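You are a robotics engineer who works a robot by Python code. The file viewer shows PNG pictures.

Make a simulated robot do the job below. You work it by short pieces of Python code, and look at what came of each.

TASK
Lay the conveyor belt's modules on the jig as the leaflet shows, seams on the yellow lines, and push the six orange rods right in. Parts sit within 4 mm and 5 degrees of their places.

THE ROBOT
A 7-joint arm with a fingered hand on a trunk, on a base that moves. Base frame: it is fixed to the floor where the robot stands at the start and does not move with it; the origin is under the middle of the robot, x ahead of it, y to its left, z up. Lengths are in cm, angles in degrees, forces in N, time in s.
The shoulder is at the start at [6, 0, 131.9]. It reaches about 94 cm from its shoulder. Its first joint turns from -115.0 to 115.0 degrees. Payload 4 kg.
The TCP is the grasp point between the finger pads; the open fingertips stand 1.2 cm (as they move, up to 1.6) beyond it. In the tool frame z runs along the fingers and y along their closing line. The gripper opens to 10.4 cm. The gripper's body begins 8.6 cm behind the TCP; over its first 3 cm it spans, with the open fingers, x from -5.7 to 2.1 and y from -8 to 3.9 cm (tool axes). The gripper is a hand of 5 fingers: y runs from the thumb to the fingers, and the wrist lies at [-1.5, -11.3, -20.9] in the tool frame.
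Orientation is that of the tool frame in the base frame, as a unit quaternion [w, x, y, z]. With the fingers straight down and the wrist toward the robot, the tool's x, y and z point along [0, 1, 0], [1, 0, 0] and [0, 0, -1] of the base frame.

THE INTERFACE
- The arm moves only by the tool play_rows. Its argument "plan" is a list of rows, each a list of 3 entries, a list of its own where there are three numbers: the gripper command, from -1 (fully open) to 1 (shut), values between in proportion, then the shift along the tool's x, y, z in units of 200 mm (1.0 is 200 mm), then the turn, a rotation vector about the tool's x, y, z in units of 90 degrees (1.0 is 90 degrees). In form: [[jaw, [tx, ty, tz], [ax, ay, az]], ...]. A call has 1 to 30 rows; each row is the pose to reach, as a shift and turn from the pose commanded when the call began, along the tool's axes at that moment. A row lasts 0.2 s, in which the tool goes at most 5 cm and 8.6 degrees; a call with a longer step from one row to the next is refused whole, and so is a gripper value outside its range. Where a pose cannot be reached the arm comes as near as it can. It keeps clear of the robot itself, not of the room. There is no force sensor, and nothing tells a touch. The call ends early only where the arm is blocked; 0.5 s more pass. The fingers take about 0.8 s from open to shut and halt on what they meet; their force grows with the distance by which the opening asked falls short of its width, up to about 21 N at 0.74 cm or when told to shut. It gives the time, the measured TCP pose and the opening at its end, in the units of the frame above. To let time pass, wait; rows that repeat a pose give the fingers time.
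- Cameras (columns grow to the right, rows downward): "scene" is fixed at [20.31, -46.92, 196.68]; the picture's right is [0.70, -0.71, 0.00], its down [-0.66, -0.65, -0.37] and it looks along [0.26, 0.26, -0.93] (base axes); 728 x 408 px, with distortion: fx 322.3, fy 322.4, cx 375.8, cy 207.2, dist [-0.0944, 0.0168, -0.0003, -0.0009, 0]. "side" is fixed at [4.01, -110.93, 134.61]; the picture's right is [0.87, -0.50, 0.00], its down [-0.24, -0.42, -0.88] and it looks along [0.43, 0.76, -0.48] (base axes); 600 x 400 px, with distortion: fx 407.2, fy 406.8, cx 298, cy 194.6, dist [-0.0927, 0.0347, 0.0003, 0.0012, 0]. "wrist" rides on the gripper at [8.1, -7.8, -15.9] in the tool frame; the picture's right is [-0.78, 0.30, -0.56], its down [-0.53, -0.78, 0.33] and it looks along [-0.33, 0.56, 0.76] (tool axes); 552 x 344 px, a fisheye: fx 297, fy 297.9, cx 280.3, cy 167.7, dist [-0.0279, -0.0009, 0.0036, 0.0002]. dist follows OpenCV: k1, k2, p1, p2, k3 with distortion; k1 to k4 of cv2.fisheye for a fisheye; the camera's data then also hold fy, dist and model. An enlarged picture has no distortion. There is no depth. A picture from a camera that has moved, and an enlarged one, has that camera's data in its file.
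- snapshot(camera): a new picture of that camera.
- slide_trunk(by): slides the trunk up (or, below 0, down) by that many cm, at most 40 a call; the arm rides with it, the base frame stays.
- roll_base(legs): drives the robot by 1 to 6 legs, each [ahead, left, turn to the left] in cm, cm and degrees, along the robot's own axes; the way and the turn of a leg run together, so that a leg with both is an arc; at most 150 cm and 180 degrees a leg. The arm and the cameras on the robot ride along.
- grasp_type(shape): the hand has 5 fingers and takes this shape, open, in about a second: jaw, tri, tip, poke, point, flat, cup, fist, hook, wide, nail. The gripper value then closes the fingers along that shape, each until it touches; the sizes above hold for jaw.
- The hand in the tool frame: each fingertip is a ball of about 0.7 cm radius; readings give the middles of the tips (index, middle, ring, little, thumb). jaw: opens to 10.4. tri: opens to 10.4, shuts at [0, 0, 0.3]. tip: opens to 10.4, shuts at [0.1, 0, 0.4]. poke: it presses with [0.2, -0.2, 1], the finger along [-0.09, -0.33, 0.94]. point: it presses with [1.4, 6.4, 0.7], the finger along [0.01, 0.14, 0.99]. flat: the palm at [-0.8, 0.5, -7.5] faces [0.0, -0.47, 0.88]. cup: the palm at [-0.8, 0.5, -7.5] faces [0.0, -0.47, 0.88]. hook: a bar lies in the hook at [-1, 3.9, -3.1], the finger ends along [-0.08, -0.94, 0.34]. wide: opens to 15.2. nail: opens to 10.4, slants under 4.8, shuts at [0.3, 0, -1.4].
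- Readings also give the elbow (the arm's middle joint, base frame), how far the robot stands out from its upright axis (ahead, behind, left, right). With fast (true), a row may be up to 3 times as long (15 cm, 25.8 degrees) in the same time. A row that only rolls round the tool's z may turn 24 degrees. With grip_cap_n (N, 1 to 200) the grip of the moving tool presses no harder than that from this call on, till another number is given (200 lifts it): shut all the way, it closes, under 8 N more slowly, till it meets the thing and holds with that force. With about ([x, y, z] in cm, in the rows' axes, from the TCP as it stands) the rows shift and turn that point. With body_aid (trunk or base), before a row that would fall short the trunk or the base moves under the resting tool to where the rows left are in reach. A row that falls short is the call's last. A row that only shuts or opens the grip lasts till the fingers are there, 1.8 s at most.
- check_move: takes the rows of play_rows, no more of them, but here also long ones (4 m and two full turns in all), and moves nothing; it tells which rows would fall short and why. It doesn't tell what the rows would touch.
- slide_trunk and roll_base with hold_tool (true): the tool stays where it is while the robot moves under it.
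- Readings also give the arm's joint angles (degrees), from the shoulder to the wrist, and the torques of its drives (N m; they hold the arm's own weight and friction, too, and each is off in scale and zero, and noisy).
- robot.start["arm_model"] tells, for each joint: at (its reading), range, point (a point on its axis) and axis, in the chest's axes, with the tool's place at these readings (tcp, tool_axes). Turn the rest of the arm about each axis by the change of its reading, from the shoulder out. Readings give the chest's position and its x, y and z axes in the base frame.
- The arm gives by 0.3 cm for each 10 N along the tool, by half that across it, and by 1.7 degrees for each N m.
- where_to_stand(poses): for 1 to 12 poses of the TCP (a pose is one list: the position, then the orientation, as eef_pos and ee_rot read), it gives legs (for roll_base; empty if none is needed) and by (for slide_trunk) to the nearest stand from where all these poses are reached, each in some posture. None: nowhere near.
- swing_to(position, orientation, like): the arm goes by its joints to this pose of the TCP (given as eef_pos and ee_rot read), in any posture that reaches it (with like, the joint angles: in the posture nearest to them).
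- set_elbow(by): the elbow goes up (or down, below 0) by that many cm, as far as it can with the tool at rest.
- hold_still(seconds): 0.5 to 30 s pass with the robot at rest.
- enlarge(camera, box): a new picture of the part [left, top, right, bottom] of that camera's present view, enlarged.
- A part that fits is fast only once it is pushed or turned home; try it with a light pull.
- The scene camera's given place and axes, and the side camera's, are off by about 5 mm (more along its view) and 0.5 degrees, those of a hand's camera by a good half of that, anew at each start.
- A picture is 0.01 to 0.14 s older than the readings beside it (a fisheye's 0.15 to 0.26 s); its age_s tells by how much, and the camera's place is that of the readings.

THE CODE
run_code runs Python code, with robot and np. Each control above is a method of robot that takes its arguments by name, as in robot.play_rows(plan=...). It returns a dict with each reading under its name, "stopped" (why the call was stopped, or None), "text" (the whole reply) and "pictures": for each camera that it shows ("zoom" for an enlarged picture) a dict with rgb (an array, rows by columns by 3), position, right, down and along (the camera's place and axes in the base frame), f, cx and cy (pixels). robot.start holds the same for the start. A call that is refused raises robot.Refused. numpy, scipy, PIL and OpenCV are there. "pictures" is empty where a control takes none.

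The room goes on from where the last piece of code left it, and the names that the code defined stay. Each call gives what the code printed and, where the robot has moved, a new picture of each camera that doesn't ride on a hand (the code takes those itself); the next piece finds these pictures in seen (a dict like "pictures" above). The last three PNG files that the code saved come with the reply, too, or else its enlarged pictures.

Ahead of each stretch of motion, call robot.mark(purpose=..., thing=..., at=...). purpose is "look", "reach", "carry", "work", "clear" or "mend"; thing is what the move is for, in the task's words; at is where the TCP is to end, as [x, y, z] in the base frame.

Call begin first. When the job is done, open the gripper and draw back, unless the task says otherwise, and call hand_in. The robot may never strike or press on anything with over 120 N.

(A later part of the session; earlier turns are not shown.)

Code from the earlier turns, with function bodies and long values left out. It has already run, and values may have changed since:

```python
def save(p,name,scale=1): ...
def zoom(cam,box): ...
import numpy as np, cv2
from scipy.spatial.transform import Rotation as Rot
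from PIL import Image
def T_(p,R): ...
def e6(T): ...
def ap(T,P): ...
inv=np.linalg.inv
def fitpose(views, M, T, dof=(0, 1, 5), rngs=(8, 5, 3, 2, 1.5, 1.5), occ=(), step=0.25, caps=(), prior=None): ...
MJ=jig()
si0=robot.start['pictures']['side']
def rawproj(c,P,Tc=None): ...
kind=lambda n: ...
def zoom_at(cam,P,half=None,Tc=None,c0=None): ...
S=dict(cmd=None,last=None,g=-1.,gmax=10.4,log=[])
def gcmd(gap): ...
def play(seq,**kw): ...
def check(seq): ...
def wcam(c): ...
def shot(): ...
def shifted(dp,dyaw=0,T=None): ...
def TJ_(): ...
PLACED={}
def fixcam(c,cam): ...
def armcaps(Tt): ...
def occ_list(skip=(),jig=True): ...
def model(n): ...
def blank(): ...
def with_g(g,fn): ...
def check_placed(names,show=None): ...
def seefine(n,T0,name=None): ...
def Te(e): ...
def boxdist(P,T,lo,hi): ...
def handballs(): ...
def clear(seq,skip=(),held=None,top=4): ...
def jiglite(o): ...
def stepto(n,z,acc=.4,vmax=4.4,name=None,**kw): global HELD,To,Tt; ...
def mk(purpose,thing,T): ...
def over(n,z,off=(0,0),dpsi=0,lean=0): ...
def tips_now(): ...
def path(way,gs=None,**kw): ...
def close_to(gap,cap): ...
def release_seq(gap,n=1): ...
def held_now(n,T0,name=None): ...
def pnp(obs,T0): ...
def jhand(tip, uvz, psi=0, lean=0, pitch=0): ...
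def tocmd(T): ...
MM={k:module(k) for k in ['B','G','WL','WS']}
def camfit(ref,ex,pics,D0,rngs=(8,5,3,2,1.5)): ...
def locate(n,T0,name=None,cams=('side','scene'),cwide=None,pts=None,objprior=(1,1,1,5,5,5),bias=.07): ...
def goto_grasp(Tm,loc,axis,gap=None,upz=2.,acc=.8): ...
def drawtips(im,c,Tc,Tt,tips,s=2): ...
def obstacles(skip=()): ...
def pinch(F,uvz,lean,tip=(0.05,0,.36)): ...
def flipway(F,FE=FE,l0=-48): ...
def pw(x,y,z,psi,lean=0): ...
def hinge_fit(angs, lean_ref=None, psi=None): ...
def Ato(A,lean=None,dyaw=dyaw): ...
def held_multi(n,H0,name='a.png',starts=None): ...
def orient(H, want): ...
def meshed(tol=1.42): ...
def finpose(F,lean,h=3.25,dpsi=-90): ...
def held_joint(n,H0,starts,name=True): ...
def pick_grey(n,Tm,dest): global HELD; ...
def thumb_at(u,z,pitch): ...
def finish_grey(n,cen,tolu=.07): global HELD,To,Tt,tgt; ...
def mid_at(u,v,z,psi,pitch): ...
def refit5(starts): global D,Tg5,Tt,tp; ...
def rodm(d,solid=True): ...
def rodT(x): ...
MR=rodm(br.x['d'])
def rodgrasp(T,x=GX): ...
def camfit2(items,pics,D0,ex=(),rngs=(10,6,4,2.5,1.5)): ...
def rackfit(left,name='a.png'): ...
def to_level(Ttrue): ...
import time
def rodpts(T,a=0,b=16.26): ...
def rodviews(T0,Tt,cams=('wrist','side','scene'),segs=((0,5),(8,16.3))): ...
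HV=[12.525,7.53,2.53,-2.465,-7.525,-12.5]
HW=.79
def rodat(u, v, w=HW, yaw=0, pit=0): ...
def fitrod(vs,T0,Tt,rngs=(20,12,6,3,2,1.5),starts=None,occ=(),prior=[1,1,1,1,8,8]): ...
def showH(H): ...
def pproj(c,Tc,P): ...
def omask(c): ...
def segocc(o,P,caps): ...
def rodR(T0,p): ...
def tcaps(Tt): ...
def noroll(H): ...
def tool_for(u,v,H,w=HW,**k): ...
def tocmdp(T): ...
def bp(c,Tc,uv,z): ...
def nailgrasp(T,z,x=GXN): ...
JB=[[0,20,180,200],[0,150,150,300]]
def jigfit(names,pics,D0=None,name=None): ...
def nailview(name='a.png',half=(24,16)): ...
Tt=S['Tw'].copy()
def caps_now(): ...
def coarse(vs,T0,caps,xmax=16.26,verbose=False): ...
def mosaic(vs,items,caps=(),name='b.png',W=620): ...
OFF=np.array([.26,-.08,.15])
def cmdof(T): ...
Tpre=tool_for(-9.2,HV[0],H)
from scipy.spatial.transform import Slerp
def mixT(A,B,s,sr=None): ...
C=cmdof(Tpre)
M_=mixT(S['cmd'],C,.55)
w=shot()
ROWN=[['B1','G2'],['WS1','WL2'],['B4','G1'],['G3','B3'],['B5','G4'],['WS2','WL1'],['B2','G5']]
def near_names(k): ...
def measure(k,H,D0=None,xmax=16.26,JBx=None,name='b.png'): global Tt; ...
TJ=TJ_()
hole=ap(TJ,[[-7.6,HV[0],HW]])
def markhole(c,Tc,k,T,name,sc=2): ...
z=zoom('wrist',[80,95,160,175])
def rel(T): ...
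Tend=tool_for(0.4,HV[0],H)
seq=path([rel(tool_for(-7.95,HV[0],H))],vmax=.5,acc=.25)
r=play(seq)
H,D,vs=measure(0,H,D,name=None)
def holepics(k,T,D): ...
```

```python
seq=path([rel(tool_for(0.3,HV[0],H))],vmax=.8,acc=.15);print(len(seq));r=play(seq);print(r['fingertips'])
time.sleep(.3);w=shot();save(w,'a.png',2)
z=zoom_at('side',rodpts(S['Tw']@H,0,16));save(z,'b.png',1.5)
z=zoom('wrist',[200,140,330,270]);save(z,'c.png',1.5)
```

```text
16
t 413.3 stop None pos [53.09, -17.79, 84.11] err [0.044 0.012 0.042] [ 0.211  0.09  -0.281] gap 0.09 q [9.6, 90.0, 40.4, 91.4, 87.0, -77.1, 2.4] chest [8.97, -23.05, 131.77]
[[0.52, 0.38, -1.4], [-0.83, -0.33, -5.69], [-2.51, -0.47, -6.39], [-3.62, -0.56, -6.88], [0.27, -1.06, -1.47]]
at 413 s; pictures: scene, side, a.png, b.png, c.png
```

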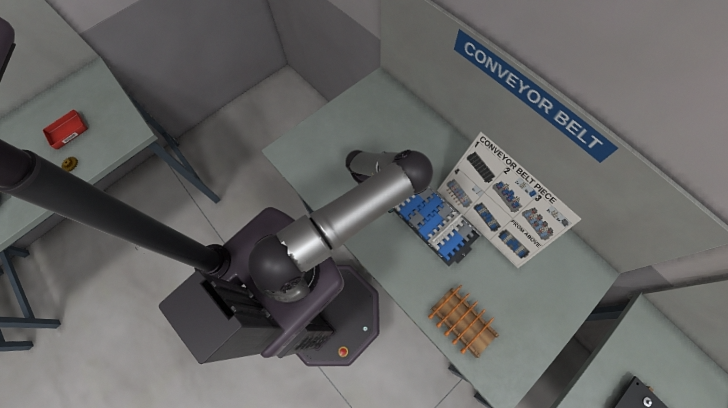

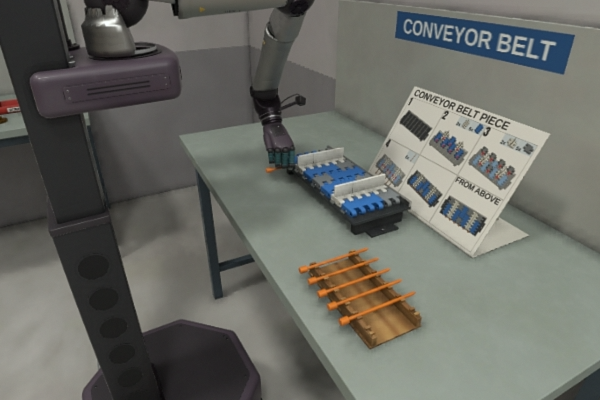

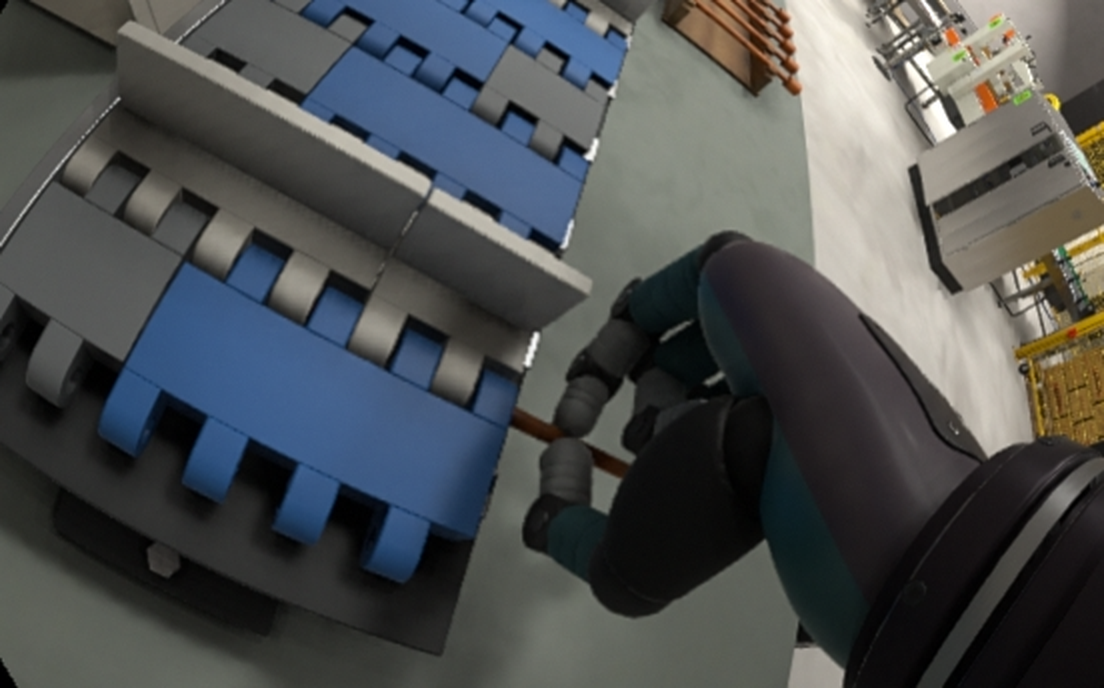

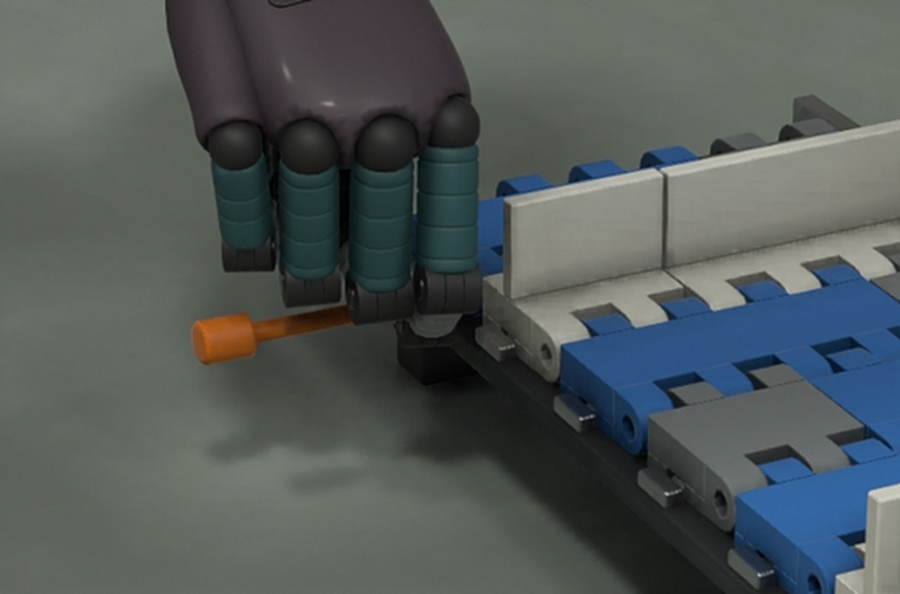

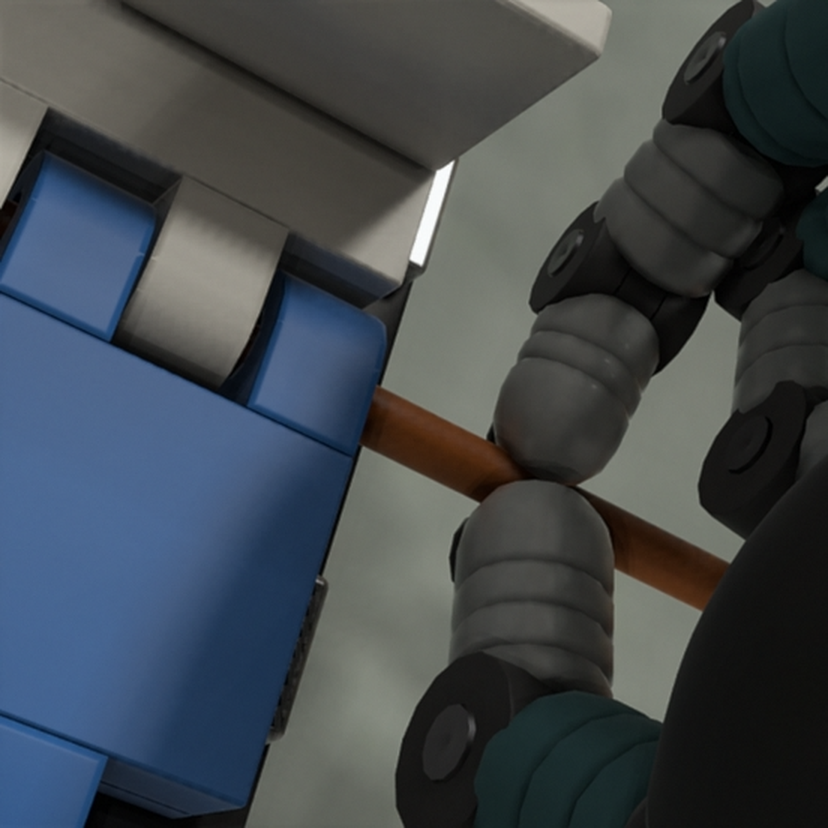

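```python
JB2=[[60,60,260,260],[130,170,290,330]]
def toolfit(k,extra=(),D0=None,boxes=None):
    global Tt
    w=shot();pics=[zoom('wrist',b) for b in (boxes or JB2)];best=None
    for d in([D0] if D0 is not None else [])+[T_(d,np.eye(3)) for d in([0.05,-.15,.0],[.2,-.1,.1],[-.15,0,0],[0,.2,0],[0,-.3,0],[0,0,.2],[0,0,-.2])]:
        o=camfit([n for r_ in ROWN[max(0,k-1):k+3] for n in r_],list(extra),pics,d)
        if best is None or o[2]>best[2]:best=o
        if o[2]>.62:break
    D,dv,inl=best;Tt=D@S['Tw'];print('camfit',dv,inl,'off',(Tt[:3,3]-S['cmd'][:3,3]).round(2),'tcp',e6(inv(TJ_())@Tt));return D
def headfit(k,u0,name=None,cams=('side',)):
    T0=rodat(u0+16.26,HV[k]);vs=[]
    for cam in cams:
        c=zoom_at(cam,rodpts(T0,0,3));vs.append((c,fixcam(c,cam)))
    acp=armcaps(Tt);TJ=TJ_();oc=[(m,T) for m,T in occ_list() if m is not MJ and np.linalg.norm(T[:3,3]-ap(TJ,[-7.5,HV[k],.8]))<13];best=None
    for du in(0,.3,-.3,.6,-.6,-1,-1.5):
        T,i=fitpose(vs,MR,rodat(u0+du+16.26,HV[k]),dof=(0,2),rngs=(8,5,3,2,1.5),caps=acp,occ=oc,step=.1,prior=[1,.1,.15,1,1,1])
        if best is None or i['sc']>best[1]['sc']:best=(T,i)
        if i['inl']>.8:break
    T,i=best;p=(inv(TJ)@T)[:3,3];print('head',p.round(2),i)
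    if name:mosaic(vs,[(MR,T)],acp,name,W=800)
    return p[0]
D=toolfit(0,[(MR,rodat(.3,HV[0]))],D);uh=headfit(0,-15.96,'a.png')
TIPN=np.array([.33,-.12,-1.45])
def push_pose(k,u,w=HW+.1,R=None):
    # true tool pose with the shut tips' middle at (u,HV[k],w)
    R=Tt[:3,:3] if R is None else R;return T_(ap(TJ_(),[u,HV[k],w])-R@TIPN,R)
u0=ap(inv(TJ_())@Tt,TIPN);print(u0)
Tb=push_pose(0,uh-1.45);mk('work','orange rod',Tb)
go=gcmd(2.3);Ca=rel(push_pose(0,u0[0]-.3,w=HW+.2));Cb=rel(Tb)
seq=[(go,S['cmd'].copy())];r=play(seq,grip_cap_n=10);print(r['fingertips'])
seq=path([Ca,Cb],vmax=2.2,acc=.8,blend=1);print(len(seq));r=play(seq)
time.sleep(.3);w=shot();z=zoom('wrist',[200,140,330,270]);save(z,'c.png',1.5)
z=zoom_at('side',rodpts(rodat(uh+16.26,HV[0]),-3,10));save(z,'b.png',1.5)
```

```text
camfit [-0.071 -0.161 -0.023  0.007  0.208 -0.008] 0.71 off [ 0.09 -0.09  0.12] tcp [ -10.151   12.366   -0.395 -179.698   -2.003   -4.891]
head [-16.04  12.52   0.87] {'n': 141, 'inl': 0.8, 'rms': 0.36, 'sc': 91.52442998648253}
[-9.864 12.454  1.066]
t 414.7 stop None pos [53.3, -17.75, 84.17] err [0.254 0.052 0.102] [ 0.211  0.09  -0.281] gap 2.34 q [9.6, 89.9, 40.4, 91.3, 87.0, -77.0, 2.3] chest [8.97, -23.06, 131.77]
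[[0.19, 1.84, -1.37], [-0.88, -0.31, -4.73], [-2.48, -0.58, -5.77], [-3.66, -0.7, -6.41], [0.34, -1.91, -1.51]]
7
t 416.6 stop None pos [45.65, -17.32, 83.92] err [ 0.218 -0.036  0.028] [ 0.088 -0.017 -0.283] gap 2.34 q [8.4, 90.4, 38.8, 102.7, 84.4, -76.3, 15.4] chest [8.95, -23.05, 131.77]
at 417 s; pictures: scene, side, a.png, c.png, b.png
```

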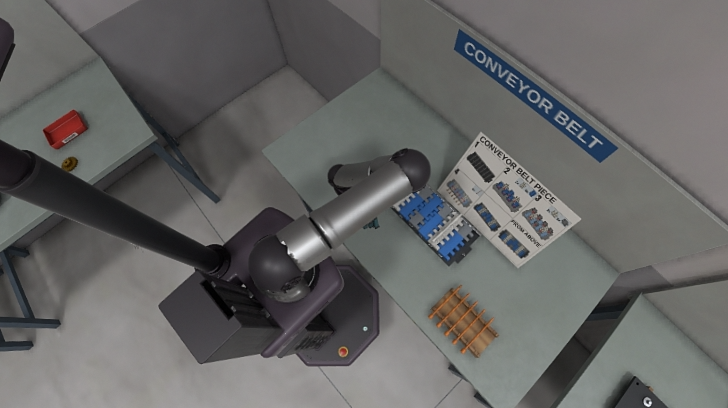

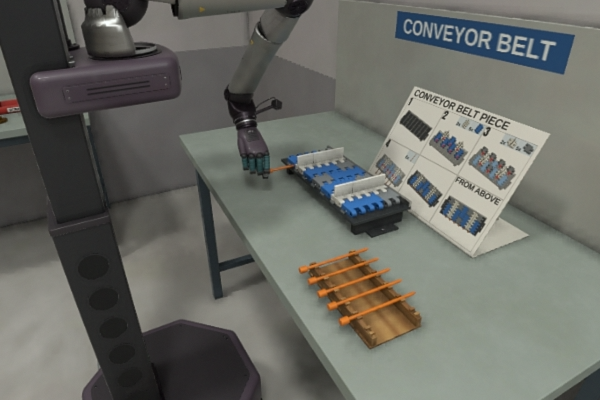

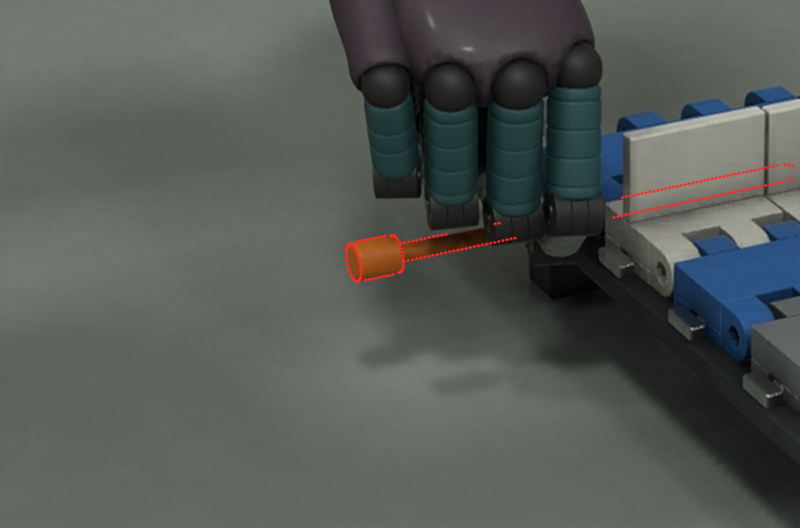

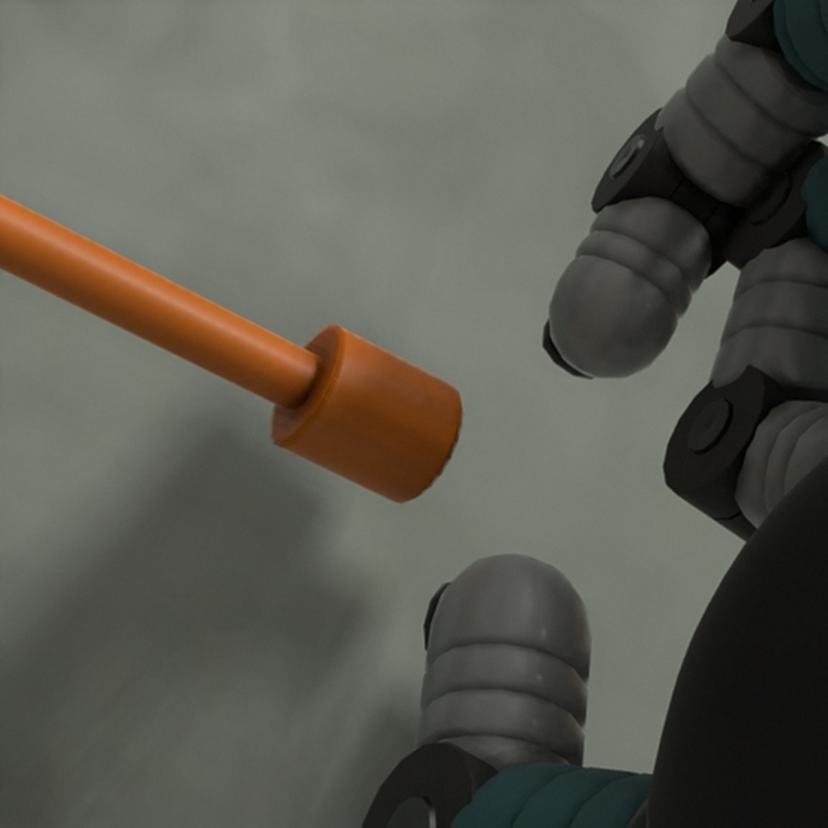

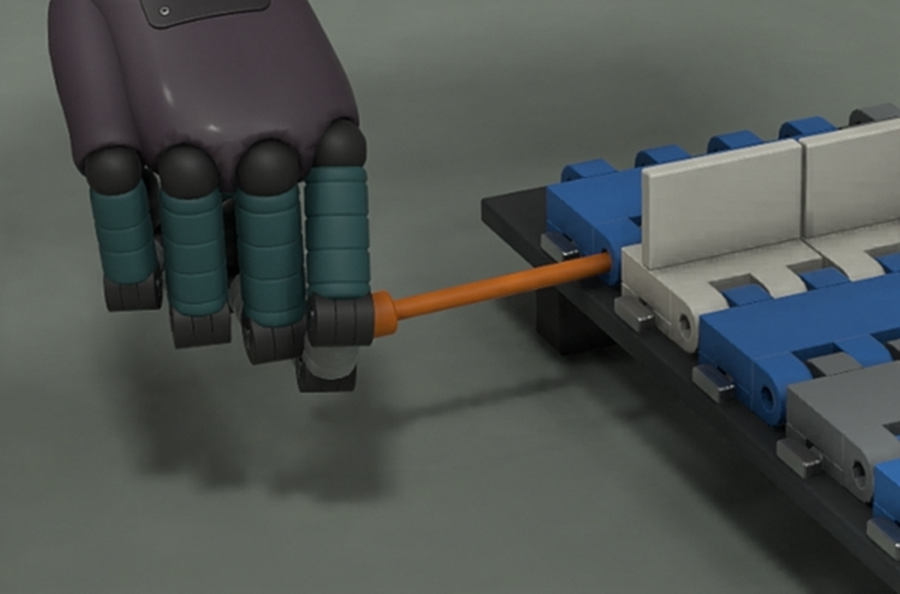

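```python
JBm=[[0,20,180,200],[0,150,150,300]]
D=toolfit(0,[(MR,rodat(uh+16.26,HV[0]))],D,boxes=JBm)
Tp=push_pose(0,-10.4);mk('work','orange rod',Tp);C=rel(Tp)
r=play([(1.0,S['cmd'].copy())]);print(r['fingertips'])
seq=path([C],vmax=.8,acc=.25);print(len(seq));r=play(seq);print(r['fingertips'])
time.sleep(.3);D=toolfit(0,[],D);z=zoom('wrist',[220,160,320,260]);save(z,'c.png',1.5)
def headview(k,name='b.png'):
    q=rawproj(si0,ap(TJ_(),[[-8.4,HV[k],HW]]),fixcam(si0,'side'))[0];z=zoom('side',[int(a) for a in np.r_[q-[24,16],q+[24,16]]]);z['rgb']=(255*(z['rgb']/255.)**.7).astype(np.uint8);save(z,name,1.5)
headview(0)
def headw(k,u0,name='a.png'):
    # head's place from the wrist camera
    D=Tt@inv(S['Tw']);w=S['w'];T0=rodat(u0+16.26,HV[k]);c=zoom_at('wrist',rodpts(T0,-.5,3),Tc=D@wcam(w),c0=w);vs=[(c,D@wcam(c))];TJ=TJ_()
    oc=[(m,T) for m,T in occ_list() if m is not MJ and np.linalg.norm(T[:3,3]-ap(TJ,[-7.5,HV[k],.8]))<13];best=None;cp=tcaps(Tt)
    for du in(0,.2,-.2,.4,-.4,-.7,-1):
        T,i=fitpose(vs,MR,rodat(u0+du+16.26,HV[k]),dof=(0,1),rngs=(8,5,3,2,1.5),caps=cp,occ=oc,step=.06,prior=[1,.15,.15,1,1,1])
        if best is None or i['sc']>best[1]['sc']:best=(T,i)
    T,i=best;p=(inv(TJ)@T)[:3,3];print('head (wrist)',p.round(2),i)
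    if name:mosaic(vs,[(MR,T),(MM[kind(ROWN[k][0])],TJ@PLACED[ROWN[k][0]])],cp,name,W=800)
    return p[0]
uh=headw(0,-9.6)
```

```text
camfit [ 0.044 -0.237  0.153  0.139 -0.018  0.065] 0.66 off [ 0.47 -0.13  0.15] tcp [ -17.402   12.419   -0.547 -179.435   -2.396   -4.869]
t 418.5 stop None pos [45.63, -17.31, 83.92] err [ 0.198 -0.026  0.028] [ 0.096  0.098 -0.283] gap 0.0 q [8.4, 90.4, 38.8, 102.7, 84.4, -76.3, 15.3] chest [8.95, -23.05, 131.77]
[[0.55, 0.43, -1.49], [-0.85, -0.43, -5.0], [-2.45, -0.7, -5.76], [-3.53, -0.78, -6.47], [0.29, -0.72, -1.57]]
12
t 421.3 stop None pos [52.22, -17.59, 83.91] err [0.072 0.065 0.045] [ 0.096  0.098 -0.283] gap 0.0 q [9.2, 89.9, 40.0, 92.6, 87.0, -76.7, 3.9] chest [8.93, -23.1, 131.56]
[[0.37, 0.39, -1.29], [-0.95, -0.21, -5.9], [-2.5, -0.5, -6.5], [-3.68, -0.53, -6.95], [0.17, -0.73, -1.51]]
camfit [-0.208  0.09   0.122  0.252  0.072 -0.057] 0.38 off [0.16 0.27 0.18] tcp [ -11.009   12.82    -0.545 -179.315   -2.174   -4.98 ]
head (wrist) [-9.98 12.56  0.79] {'n': 151, 'inl': 0.1, 'rms': 0.42, 'sc': 6.307192691991114}
at 421 s; pictures: scene, side, c.png, b.png, a.png
```

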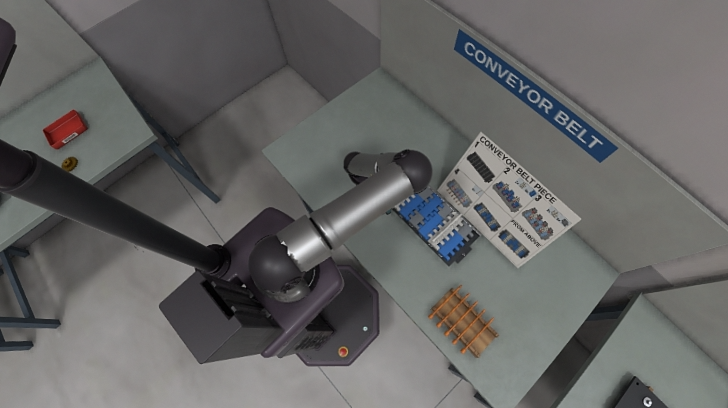

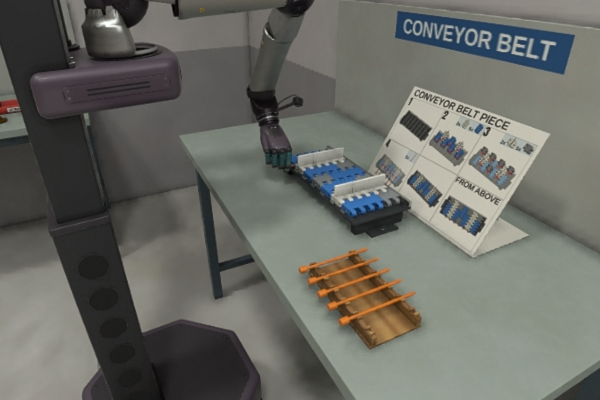

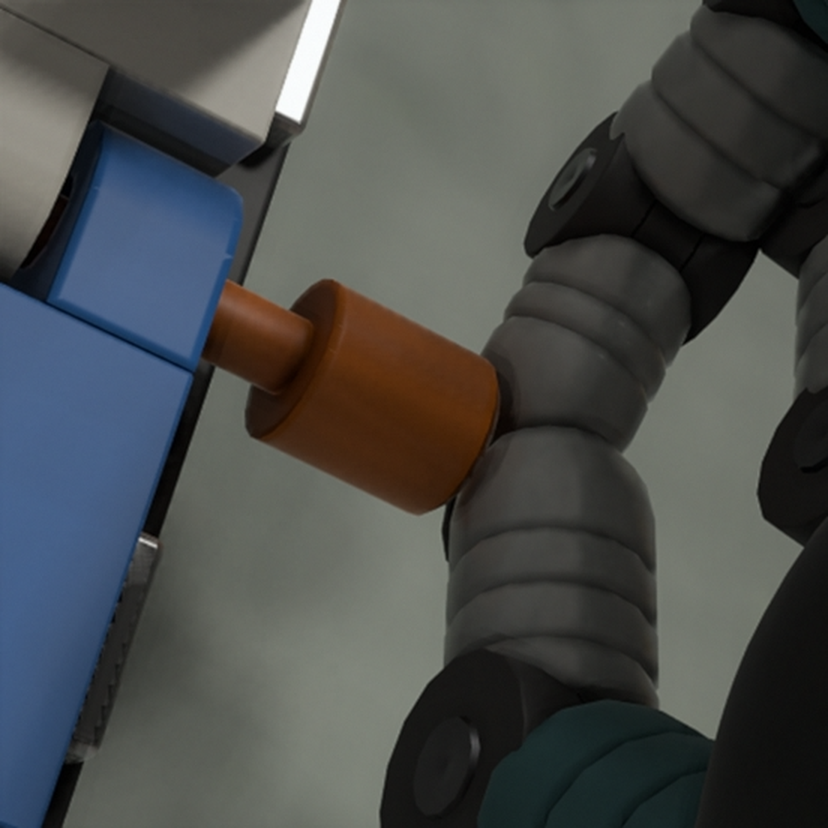

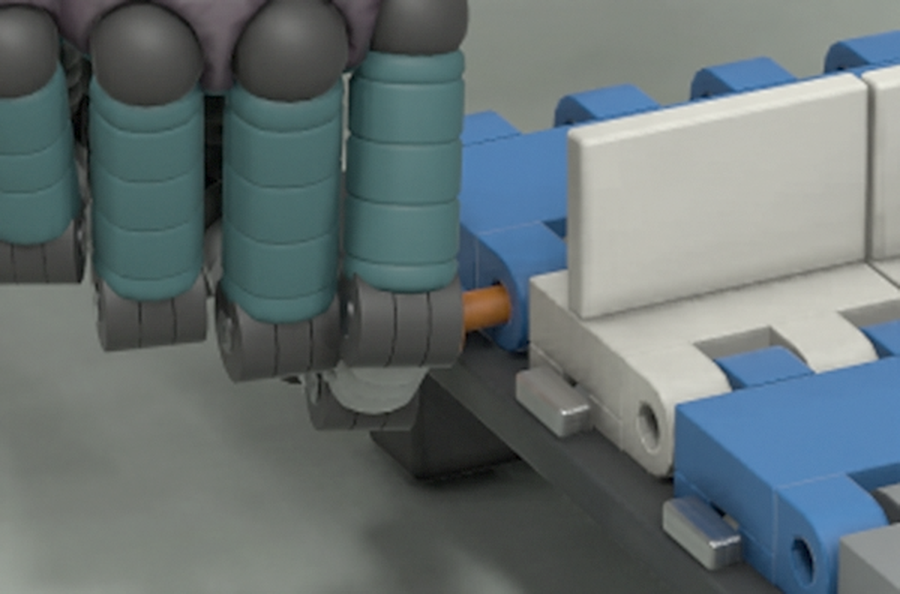

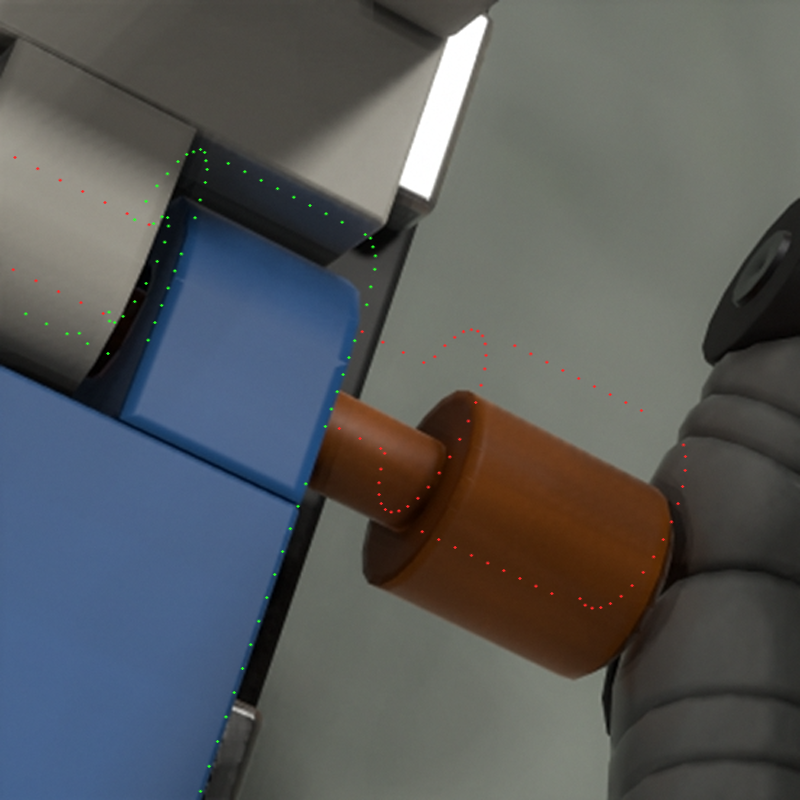

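```python
out=check_placed(['B1','G2','WS1','WL2','B4'])
print({n:e6(PLACED[n]) for n in ['B1','G2','WS1','WL2']})
print(e6(inv(TJ_())@S['Tw']),S['Tw'][:3,3]-S['cmd'][:3,3],[l[3] for l in S['log'][-4:]])
w=S['w'];save(w,'a.png',2)
z=zoom('wrist',[0,40,130,170]);save(z,'b.png',1.5)
```

```text
B1 [-2.663 14.969  0.035  0.09   0.09  -0.048] {'n': 129, 'inl': 0.88, 'rms': 0.29, 'sc': 96.99152753301664}
G2 [ 4.867 14.94  -0.033  1.583  0.057  1.357] {'n': 67, 'inl': 0.96, 'rms': 0.26, 'sc': 55.73058434972453}
WS1 [-5.138  9.912  0.059 -0.405 -0.008 -0.053] {'n': 218, 'inl': 0.79, 'rms': 0.33, 'sc': 149.51681841995858}
WL2 [ 2.229  9.71   0.138 -0.041  0.145  0.583] {'n': 241, 'inl': 0.79, 'rms': 0.27, 'sc': 170.13424312750638}
B4 [-2.589  5.041 -0.008  0.276  0.048  0.177] {'n': 454, 'inl': 0.87, 'rms': 0.34, 'sc': 324.5900559837262}
{'B1': array([-2.646, 15.025,  0.   ,  0.   ,  0.   , -0.035]), 'G2': array([ 4.908, 15.014,  0.   ,  0.   ,  0.   ,  1.012]), 'WS1': array([-5.079, 10.033,  0.   ,  0.   ,  0.   ,  0.126]), 'WL2': array([2.432, 9.994, 0.   , 0.   , 0.   , 0.413])}
[ -10.796   12.742   -0.668 -179.554   -2.282   -4.913] [0.368 0.178 0.055] [[-0.35, -19.59, 4.39, -0.42, 0.22, -0.88, -0.25], [-0.4, -17.22, 3.99, 1.08, 0.51, -0.88, -0.22], [-0.3, -17.75, 4.17, 0.98, 0.39, -0.87, -0.28], [-0.44, -18.95, 4.29, -0.43, 0.25, -0.83, -0.31]]
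at 421 s; pictures: a.png, b.png
```

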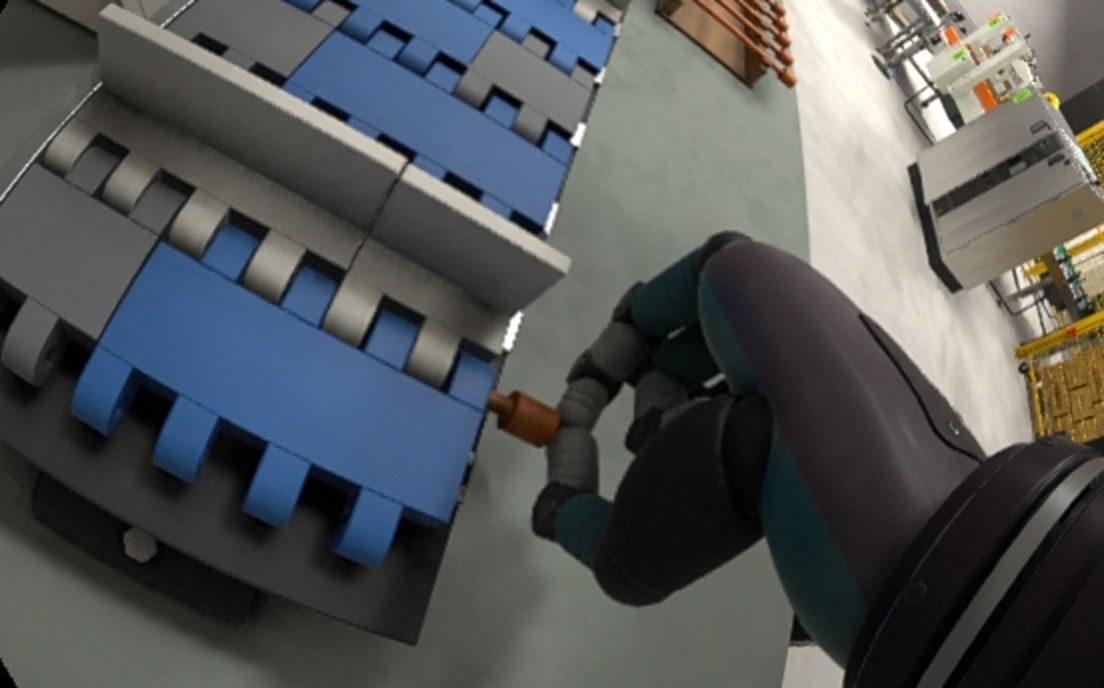

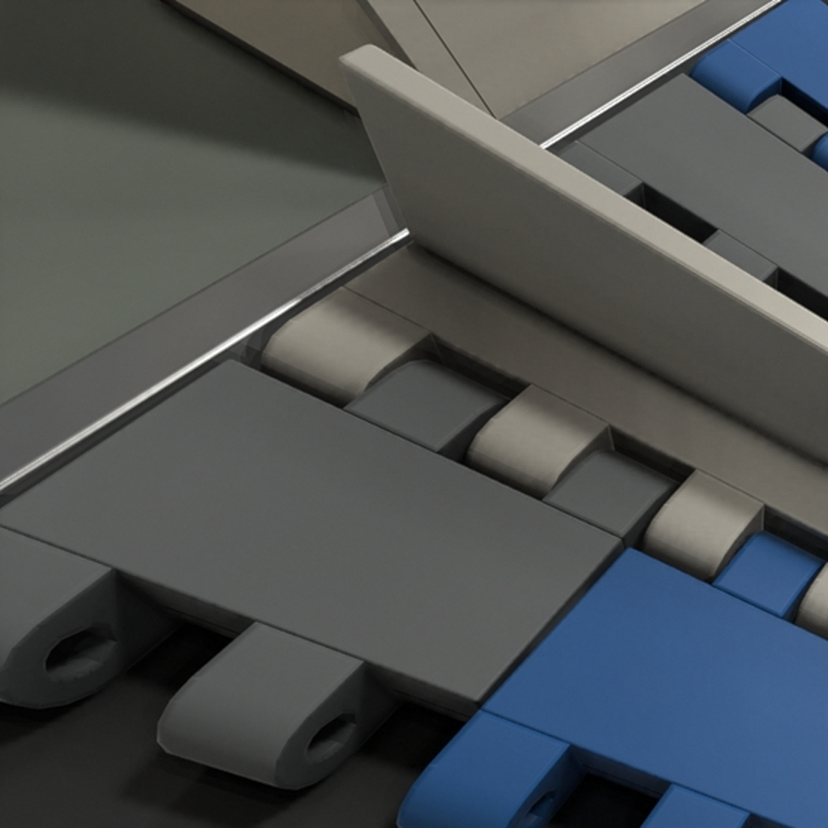

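```python
def starts():
    o=Tt[:3,3]-S['cmd'][:3,3] if False else OFFK
    b=S['cmd'][:3,3]+o-S['Tw'][:3,3]
    return [T_(b+np.array(d),np.eye(3)) for d in([0,0,0],[.15,0,0],[-.15,0,0],[0,.18,0],[0,-.18,0],[0,0,.15],[0,0,-.15],[.15,-.18,0],[-.15,.18,0])]+[np.eye(4)]
OFFK=np.array([.12,-.12,.1])
def toolfit(k,extra=(),boxes=None,thr=.62):
    global Tt,OFFK
    w=shot();pics=[zoom('wrist',b) for b in (boxes or JB2)];best=None
    for d in starts():
        o=camfit([n for r_ in ROWN[max(0,k-1):k+3] for n in r_],list(extra),pics,d)
        if best is None or o[2]>best[2]:best=o
        if o[2]>thr:break
    D,dv,inl=best;Tt=D@S['Tw'];print('camfit',dv,inl,'off',(Tt[:3,3]-S['cmd'][:3,3]).round(2),'tcp',e6(inv(TJ_())@Tt))
    if inl>.55:OFFK=Tt[:3,3]-S['cmd'][:3,3]
    return D
D=toolfit(0);uh=headw(0,-9.9)
```

```text
camfit [-0.245 -0.281  0.076 -0.06   0.213 -0.001] 0.74 off [ 0.12 -0.1   0.13] tcp [ -11.026   12.446   -0.591 -179.644   -2.079   -4.911]
head (wrist) [-10.08  12.58   0.79] {'n': 137, 'inl': 0.19, 'rms': 0.42, 'sc': 13.412941292783486}
at 421 s; pictures: a.png
```

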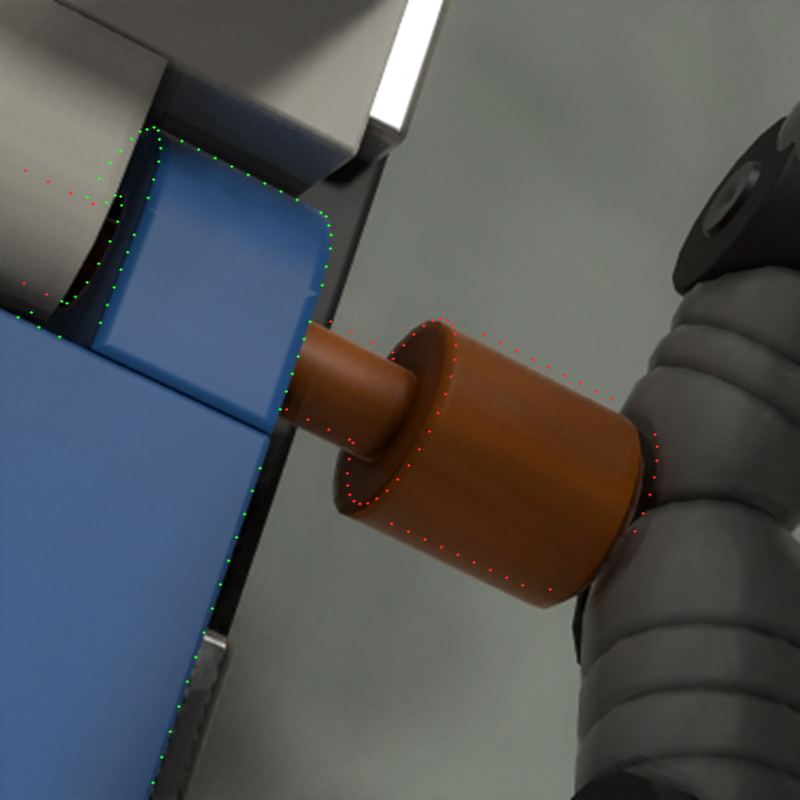

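```python
UX=TJ_()[:3,0]
Tp=shifted(UX*1.02,T=Tt);mk('work','orange rod',Tp)
seq=path([shifted(UX*1.02)],vmax=.3,acc=.15);print(len(seq));r=play(seq);print(r['fingertips'],r['joint torques'])
time.sleep(.3);D=toolfit(0);z=zoom('wrist',[220,160,320,260]);z['rgb']=(255*(z['rgb']/255.)**.7).astype(np.uint8);save(z,'c.png',1.5);headview(0)
z=zoom('wrist',[0,20,130,150]);save(z,'a.png',1.5)
```

```text
6
t 423.0 stop None pos [53.44, -17.66, 83.93] err [0.274 0.055 0.065] [ 0.096  0.098 -0.283] gap 0.0 q [9.2, 89.9, 40.2, 90.9, 87.4, -76.8, 2.2] chest [8.93, -23.11, 131.56]
[[0.37, 0.39, -1.29], [-0.95, -0.21, -5.9], [-2.44, -0.41, -6.6], [-3.74, -0.62, -7.11], [0.17, -0.73, -1.51]] [-0.15, -19.74, 4.25, -0.43, 0.09, -0.82, -0.21]
camfit [-0.093 -0.138  0.033  0.095 -0.182  0.176] 0.54 off [ 0.15 -0.12  0.11] tcp [  -9.979   12.427   -0.612 -179.609   -2.454   -4.767]
at 423 s; pictures: scene, side, c.png, b.png, a.png
```

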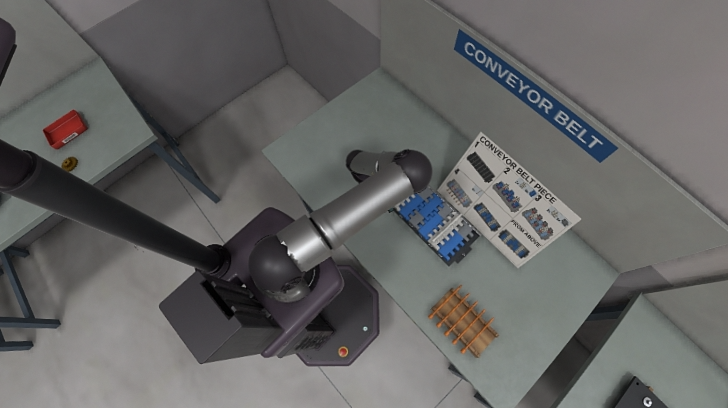

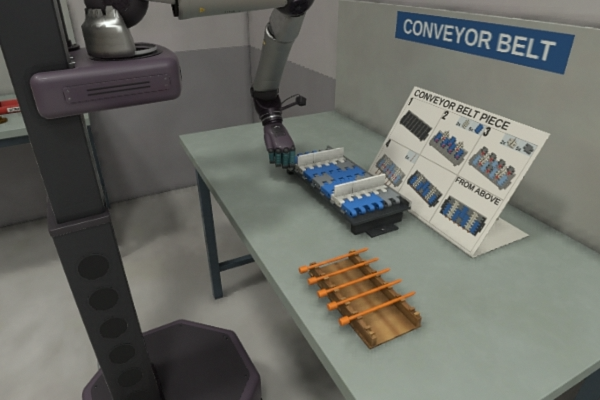

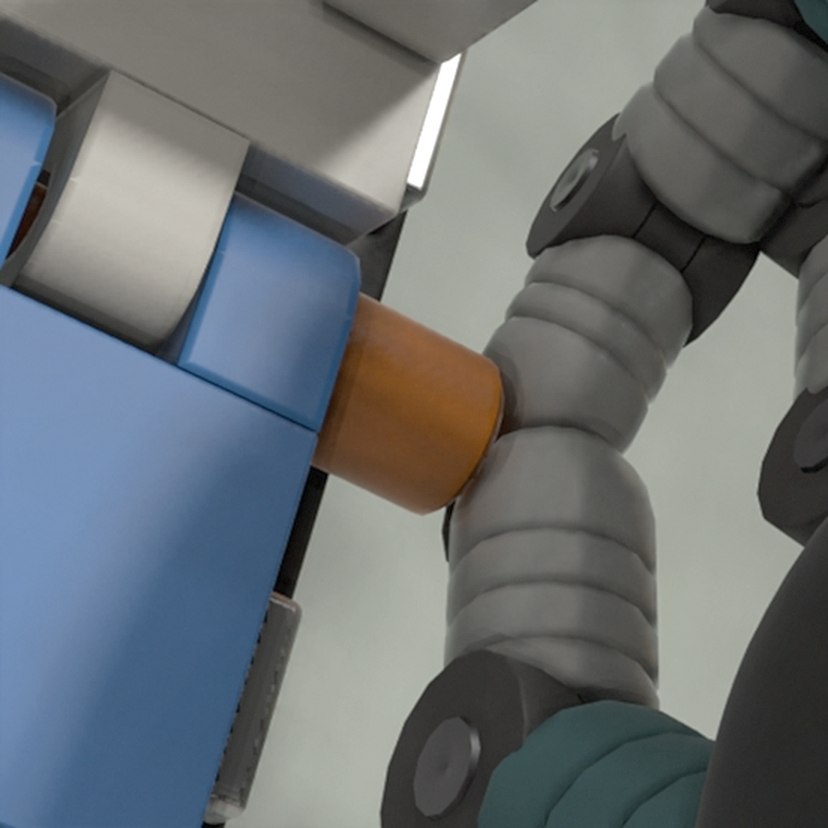

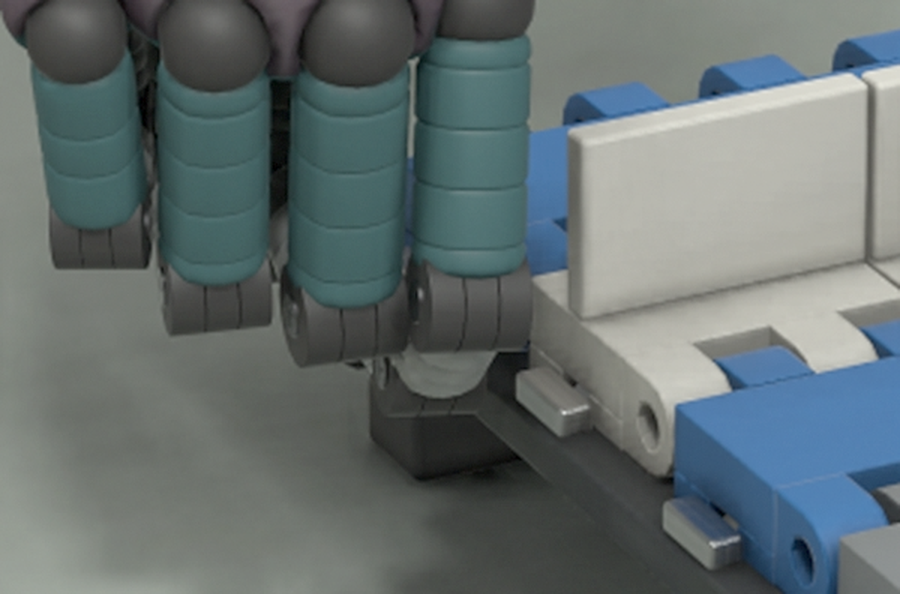

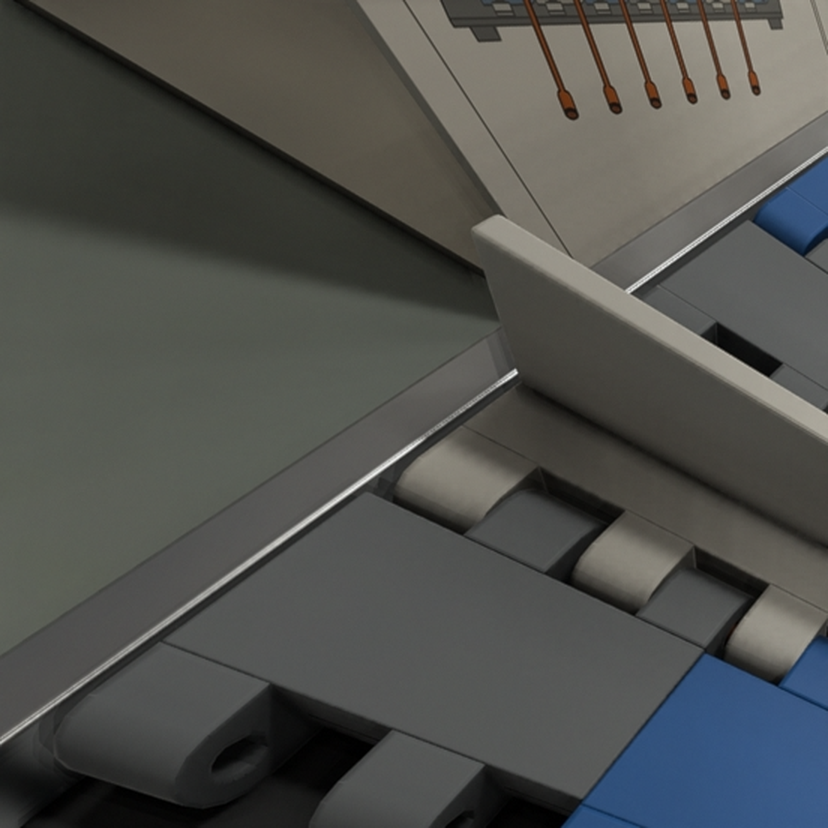

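```python
seq=path([shifted(UX*.32)],vmax=.15,acc=.1);print(len(seq));r=play(seq);print(r['fingertips'],r['joint torques'])
time.sleep(.3);D=toolfit(0);z=zoom('wrist',[220,160,320,260]);z['rgb']=(255*(z['rgb']/255.)**.7).astype(np.uint8);save(z,'c.png',1.5);headview(0)
z=zoom('wrist',[0,20,130,150]);save(z,'a.png',1.5)
```

```text
4
t 424.1 stop None pos [53.53, -17.66, 83.93] err [0.045 0.074 0.065] [ 0.096  0.098 -0.283] gap 0.0 q [9.2, 89.9, 40.1, 90.5, 87.5, -76.7, 1.7] chest [8.91, -23.11, 131.56]
[[0.57, 0.29, -1.38], [-0.97, -0.21, -5.59], [-2.54, -0.51, -6.33], [-3.62, -0.56, -6.87], [0.34, -0.65, -1.5]] [-0.36, -20.75, 4.79, -1.55, -0.17, -0.81, -0.24]
camfit [-0.204 -0.192 -0.081  0.049 -0.173  0.249] 0.44 off [-0.03 -0.12  0.06] tcp [  -9.835   12.417   -0.662 -179.514   -2.427   -4.727]
at 424 s; pictures: scene, side, c.png, b.png, a.png
```

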